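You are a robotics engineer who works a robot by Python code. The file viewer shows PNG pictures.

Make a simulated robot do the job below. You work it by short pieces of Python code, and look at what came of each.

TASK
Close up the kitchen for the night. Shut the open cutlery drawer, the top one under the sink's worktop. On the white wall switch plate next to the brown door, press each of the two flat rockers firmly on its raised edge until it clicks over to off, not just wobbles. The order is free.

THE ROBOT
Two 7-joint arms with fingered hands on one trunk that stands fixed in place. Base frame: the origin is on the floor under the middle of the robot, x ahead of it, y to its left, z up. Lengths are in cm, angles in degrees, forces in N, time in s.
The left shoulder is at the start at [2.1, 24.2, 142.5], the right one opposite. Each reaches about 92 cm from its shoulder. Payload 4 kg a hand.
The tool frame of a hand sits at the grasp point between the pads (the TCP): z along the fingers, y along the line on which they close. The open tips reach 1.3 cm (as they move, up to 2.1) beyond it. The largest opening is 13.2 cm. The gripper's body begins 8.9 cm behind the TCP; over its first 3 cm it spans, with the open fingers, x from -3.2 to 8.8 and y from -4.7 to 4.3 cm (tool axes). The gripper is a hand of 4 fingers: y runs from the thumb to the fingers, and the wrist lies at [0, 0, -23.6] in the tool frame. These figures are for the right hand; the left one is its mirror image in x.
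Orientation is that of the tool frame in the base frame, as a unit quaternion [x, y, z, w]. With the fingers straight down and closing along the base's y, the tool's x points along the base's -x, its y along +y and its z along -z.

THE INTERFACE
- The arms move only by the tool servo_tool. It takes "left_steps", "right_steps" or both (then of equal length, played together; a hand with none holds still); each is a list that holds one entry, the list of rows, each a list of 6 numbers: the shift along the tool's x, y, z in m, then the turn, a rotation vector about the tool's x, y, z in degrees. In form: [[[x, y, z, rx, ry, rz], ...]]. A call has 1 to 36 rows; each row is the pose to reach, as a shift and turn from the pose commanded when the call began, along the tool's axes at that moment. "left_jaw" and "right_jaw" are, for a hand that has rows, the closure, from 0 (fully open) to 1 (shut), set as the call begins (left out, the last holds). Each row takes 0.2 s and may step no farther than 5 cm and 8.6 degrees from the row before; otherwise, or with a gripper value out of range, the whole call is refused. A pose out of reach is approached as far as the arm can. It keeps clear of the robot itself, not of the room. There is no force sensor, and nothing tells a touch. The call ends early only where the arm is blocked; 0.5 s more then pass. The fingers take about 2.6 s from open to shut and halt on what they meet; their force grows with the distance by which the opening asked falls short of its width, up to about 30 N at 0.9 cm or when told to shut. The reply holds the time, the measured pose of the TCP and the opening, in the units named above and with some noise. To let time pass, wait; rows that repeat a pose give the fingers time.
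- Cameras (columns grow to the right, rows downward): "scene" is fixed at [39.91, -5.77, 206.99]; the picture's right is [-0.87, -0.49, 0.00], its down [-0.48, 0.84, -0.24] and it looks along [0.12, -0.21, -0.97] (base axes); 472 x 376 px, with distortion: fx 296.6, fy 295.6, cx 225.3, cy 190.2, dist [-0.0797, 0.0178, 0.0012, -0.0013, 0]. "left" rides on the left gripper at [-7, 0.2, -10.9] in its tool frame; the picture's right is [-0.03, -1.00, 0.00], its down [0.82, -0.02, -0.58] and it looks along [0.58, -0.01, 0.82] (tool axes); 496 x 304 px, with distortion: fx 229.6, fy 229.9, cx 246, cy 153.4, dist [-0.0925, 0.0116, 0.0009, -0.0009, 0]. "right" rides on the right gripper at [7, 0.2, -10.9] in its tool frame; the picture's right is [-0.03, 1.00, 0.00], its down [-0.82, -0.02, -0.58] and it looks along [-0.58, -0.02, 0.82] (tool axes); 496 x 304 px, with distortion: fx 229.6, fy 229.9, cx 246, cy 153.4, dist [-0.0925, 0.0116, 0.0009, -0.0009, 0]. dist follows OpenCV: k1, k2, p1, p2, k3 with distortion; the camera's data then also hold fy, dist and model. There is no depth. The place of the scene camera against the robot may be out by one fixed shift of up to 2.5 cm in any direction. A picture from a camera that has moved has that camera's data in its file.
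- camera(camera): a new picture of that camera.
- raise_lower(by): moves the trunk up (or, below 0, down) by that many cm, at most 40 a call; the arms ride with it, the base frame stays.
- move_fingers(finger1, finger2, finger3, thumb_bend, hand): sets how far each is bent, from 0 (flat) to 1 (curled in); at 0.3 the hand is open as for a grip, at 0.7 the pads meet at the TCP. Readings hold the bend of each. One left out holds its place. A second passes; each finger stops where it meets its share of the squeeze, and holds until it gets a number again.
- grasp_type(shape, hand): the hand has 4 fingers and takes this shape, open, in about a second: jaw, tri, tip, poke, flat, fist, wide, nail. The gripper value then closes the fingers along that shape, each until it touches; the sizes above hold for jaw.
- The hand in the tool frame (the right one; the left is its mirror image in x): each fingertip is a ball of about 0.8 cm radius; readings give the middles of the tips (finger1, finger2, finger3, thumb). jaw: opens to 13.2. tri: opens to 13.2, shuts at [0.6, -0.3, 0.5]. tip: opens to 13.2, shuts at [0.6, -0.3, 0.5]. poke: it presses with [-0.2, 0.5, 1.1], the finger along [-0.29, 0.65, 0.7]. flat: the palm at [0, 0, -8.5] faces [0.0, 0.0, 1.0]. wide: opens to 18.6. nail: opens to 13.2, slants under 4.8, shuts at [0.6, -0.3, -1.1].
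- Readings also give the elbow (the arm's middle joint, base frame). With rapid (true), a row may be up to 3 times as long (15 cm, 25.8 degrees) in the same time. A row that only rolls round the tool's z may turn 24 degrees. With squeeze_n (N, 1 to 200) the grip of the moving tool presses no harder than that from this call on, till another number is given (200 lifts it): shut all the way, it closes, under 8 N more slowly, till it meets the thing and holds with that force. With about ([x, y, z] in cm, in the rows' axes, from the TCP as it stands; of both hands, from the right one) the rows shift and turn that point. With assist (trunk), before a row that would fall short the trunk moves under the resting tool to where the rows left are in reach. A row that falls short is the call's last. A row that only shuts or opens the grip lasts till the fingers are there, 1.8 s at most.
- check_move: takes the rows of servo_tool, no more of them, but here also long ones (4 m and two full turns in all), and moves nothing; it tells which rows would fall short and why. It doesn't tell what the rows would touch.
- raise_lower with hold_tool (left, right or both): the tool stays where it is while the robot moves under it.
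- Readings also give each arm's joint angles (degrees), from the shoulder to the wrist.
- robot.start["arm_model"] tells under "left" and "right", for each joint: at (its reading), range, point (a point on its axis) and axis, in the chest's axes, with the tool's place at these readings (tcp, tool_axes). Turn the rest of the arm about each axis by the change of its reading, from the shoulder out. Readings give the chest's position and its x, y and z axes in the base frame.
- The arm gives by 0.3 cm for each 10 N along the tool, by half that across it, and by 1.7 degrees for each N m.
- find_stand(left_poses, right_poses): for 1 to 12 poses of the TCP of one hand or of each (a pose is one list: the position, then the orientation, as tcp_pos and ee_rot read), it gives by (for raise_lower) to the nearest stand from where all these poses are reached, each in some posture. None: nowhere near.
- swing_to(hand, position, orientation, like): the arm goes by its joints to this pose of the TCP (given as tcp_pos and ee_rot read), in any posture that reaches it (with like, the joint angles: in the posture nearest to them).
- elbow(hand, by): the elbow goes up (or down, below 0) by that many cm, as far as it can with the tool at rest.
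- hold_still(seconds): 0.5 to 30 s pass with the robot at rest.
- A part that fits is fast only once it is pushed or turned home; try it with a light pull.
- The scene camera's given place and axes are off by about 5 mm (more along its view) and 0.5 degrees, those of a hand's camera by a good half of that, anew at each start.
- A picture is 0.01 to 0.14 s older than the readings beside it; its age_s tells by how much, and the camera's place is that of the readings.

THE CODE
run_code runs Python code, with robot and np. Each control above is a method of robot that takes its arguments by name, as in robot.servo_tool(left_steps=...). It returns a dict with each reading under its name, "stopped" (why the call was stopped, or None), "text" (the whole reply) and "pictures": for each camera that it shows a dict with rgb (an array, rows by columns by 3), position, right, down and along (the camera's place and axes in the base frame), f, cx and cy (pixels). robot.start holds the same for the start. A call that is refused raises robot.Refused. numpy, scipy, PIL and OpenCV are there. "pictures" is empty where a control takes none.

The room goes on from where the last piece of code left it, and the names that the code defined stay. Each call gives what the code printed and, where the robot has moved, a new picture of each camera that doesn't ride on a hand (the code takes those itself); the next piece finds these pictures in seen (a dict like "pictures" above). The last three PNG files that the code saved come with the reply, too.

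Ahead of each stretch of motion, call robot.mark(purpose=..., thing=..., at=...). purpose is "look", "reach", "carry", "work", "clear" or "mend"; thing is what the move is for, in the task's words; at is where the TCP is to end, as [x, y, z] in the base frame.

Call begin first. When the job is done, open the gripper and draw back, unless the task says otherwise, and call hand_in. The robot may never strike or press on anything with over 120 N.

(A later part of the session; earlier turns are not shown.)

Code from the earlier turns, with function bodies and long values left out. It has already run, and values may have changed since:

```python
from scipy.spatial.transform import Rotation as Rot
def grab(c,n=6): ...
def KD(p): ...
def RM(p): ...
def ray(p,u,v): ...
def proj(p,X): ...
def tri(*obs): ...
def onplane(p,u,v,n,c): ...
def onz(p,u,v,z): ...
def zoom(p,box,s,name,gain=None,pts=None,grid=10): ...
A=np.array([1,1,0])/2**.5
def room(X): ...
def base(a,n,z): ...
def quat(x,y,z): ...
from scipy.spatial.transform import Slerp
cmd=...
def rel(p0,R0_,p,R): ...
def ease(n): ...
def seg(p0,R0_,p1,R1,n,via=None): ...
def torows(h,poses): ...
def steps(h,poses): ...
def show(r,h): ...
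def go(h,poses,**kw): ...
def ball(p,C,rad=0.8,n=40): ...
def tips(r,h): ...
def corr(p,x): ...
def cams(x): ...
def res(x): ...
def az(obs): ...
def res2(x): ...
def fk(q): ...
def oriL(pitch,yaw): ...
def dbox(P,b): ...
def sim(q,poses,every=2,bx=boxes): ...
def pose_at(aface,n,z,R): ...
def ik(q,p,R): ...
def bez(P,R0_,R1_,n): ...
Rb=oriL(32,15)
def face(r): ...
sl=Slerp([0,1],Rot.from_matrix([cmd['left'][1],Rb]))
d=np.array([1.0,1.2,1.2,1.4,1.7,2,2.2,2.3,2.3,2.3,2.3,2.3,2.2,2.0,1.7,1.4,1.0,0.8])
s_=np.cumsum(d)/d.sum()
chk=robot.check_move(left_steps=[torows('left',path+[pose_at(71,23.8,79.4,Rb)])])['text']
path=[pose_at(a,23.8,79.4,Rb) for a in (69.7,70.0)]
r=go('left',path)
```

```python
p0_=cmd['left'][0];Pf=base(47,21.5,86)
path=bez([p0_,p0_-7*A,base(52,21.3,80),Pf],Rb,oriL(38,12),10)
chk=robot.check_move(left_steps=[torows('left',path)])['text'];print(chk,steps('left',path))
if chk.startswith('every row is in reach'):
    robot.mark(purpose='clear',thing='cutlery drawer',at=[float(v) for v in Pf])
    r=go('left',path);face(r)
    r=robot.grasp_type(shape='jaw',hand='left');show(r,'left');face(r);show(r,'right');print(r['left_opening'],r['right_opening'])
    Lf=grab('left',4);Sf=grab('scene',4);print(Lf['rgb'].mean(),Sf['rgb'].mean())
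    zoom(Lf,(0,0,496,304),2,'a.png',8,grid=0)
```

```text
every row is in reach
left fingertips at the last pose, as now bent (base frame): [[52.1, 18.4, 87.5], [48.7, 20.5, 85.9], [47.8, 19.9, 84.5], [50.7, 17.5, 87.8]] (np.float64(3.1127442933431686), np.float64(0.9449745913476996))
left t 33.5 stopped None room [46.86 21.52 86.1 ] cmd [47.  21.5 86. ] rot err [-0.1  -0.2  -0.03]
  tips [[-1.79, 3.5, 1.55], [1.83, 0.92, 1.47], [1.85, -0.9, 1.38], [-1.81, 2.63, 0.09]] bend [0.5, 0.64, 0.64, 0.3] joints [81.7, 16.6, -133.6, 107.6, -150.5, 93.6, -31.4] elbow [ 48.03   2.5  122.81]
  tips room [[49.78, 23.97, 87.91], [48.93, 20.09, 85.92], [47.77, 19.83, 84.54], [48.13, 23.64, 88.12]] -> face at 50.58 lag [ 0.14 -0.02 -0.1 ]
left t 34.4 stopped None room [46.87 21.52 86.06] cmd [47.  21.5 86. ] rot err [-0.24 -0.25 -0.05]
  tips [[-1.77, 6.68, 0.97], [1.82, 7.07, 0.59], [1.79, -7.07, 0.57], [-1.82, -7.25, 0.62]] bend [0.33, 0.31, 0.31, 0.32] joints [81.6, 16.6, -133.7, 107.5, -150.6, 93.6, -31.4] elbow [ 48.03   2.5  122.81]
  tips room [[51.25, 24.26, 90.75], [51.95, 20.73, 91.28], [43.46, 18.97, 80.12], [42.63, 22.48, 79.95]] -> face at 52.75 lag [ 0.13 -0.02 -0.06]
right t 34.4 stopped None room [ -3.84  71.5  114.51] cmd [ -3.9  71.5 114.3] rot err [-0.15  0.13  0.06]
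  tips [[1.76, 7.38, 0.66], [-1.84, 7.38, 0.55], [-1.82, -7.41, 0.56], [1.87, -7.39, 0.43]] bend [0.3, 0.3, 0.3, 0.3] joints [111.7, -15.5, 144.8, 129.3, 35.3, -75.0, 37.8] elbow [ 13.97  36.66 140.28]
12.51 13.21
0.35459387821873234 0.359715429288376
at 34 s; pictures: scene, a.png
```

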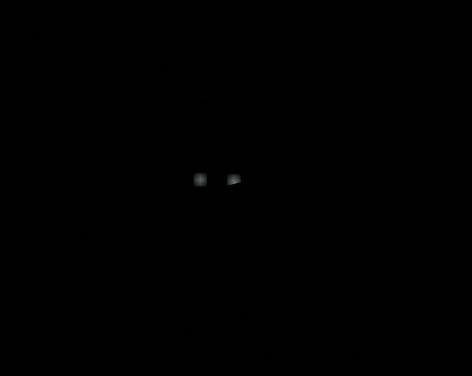

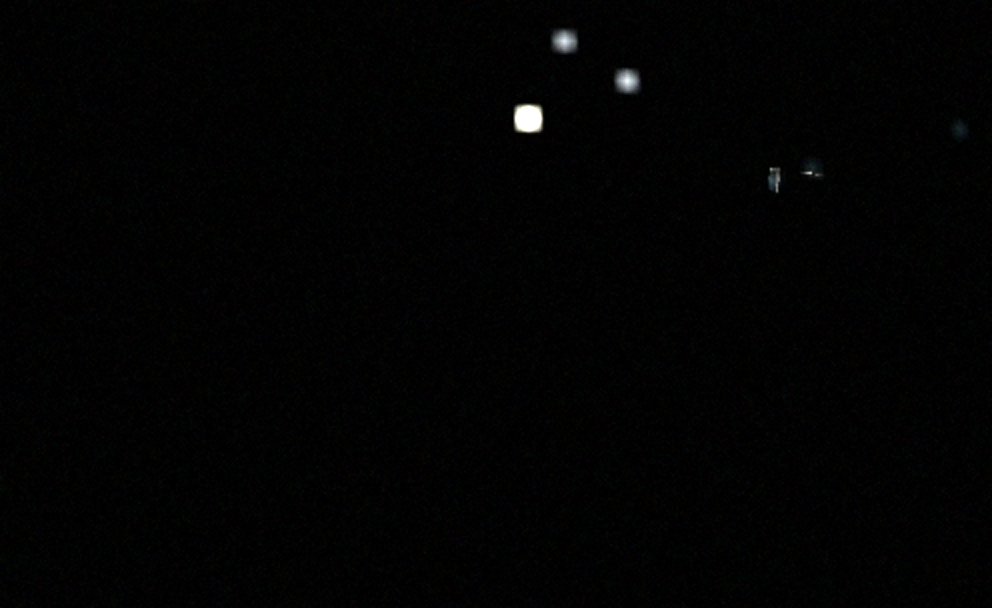

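Request:
hand_in()

```text
Handed in.
```

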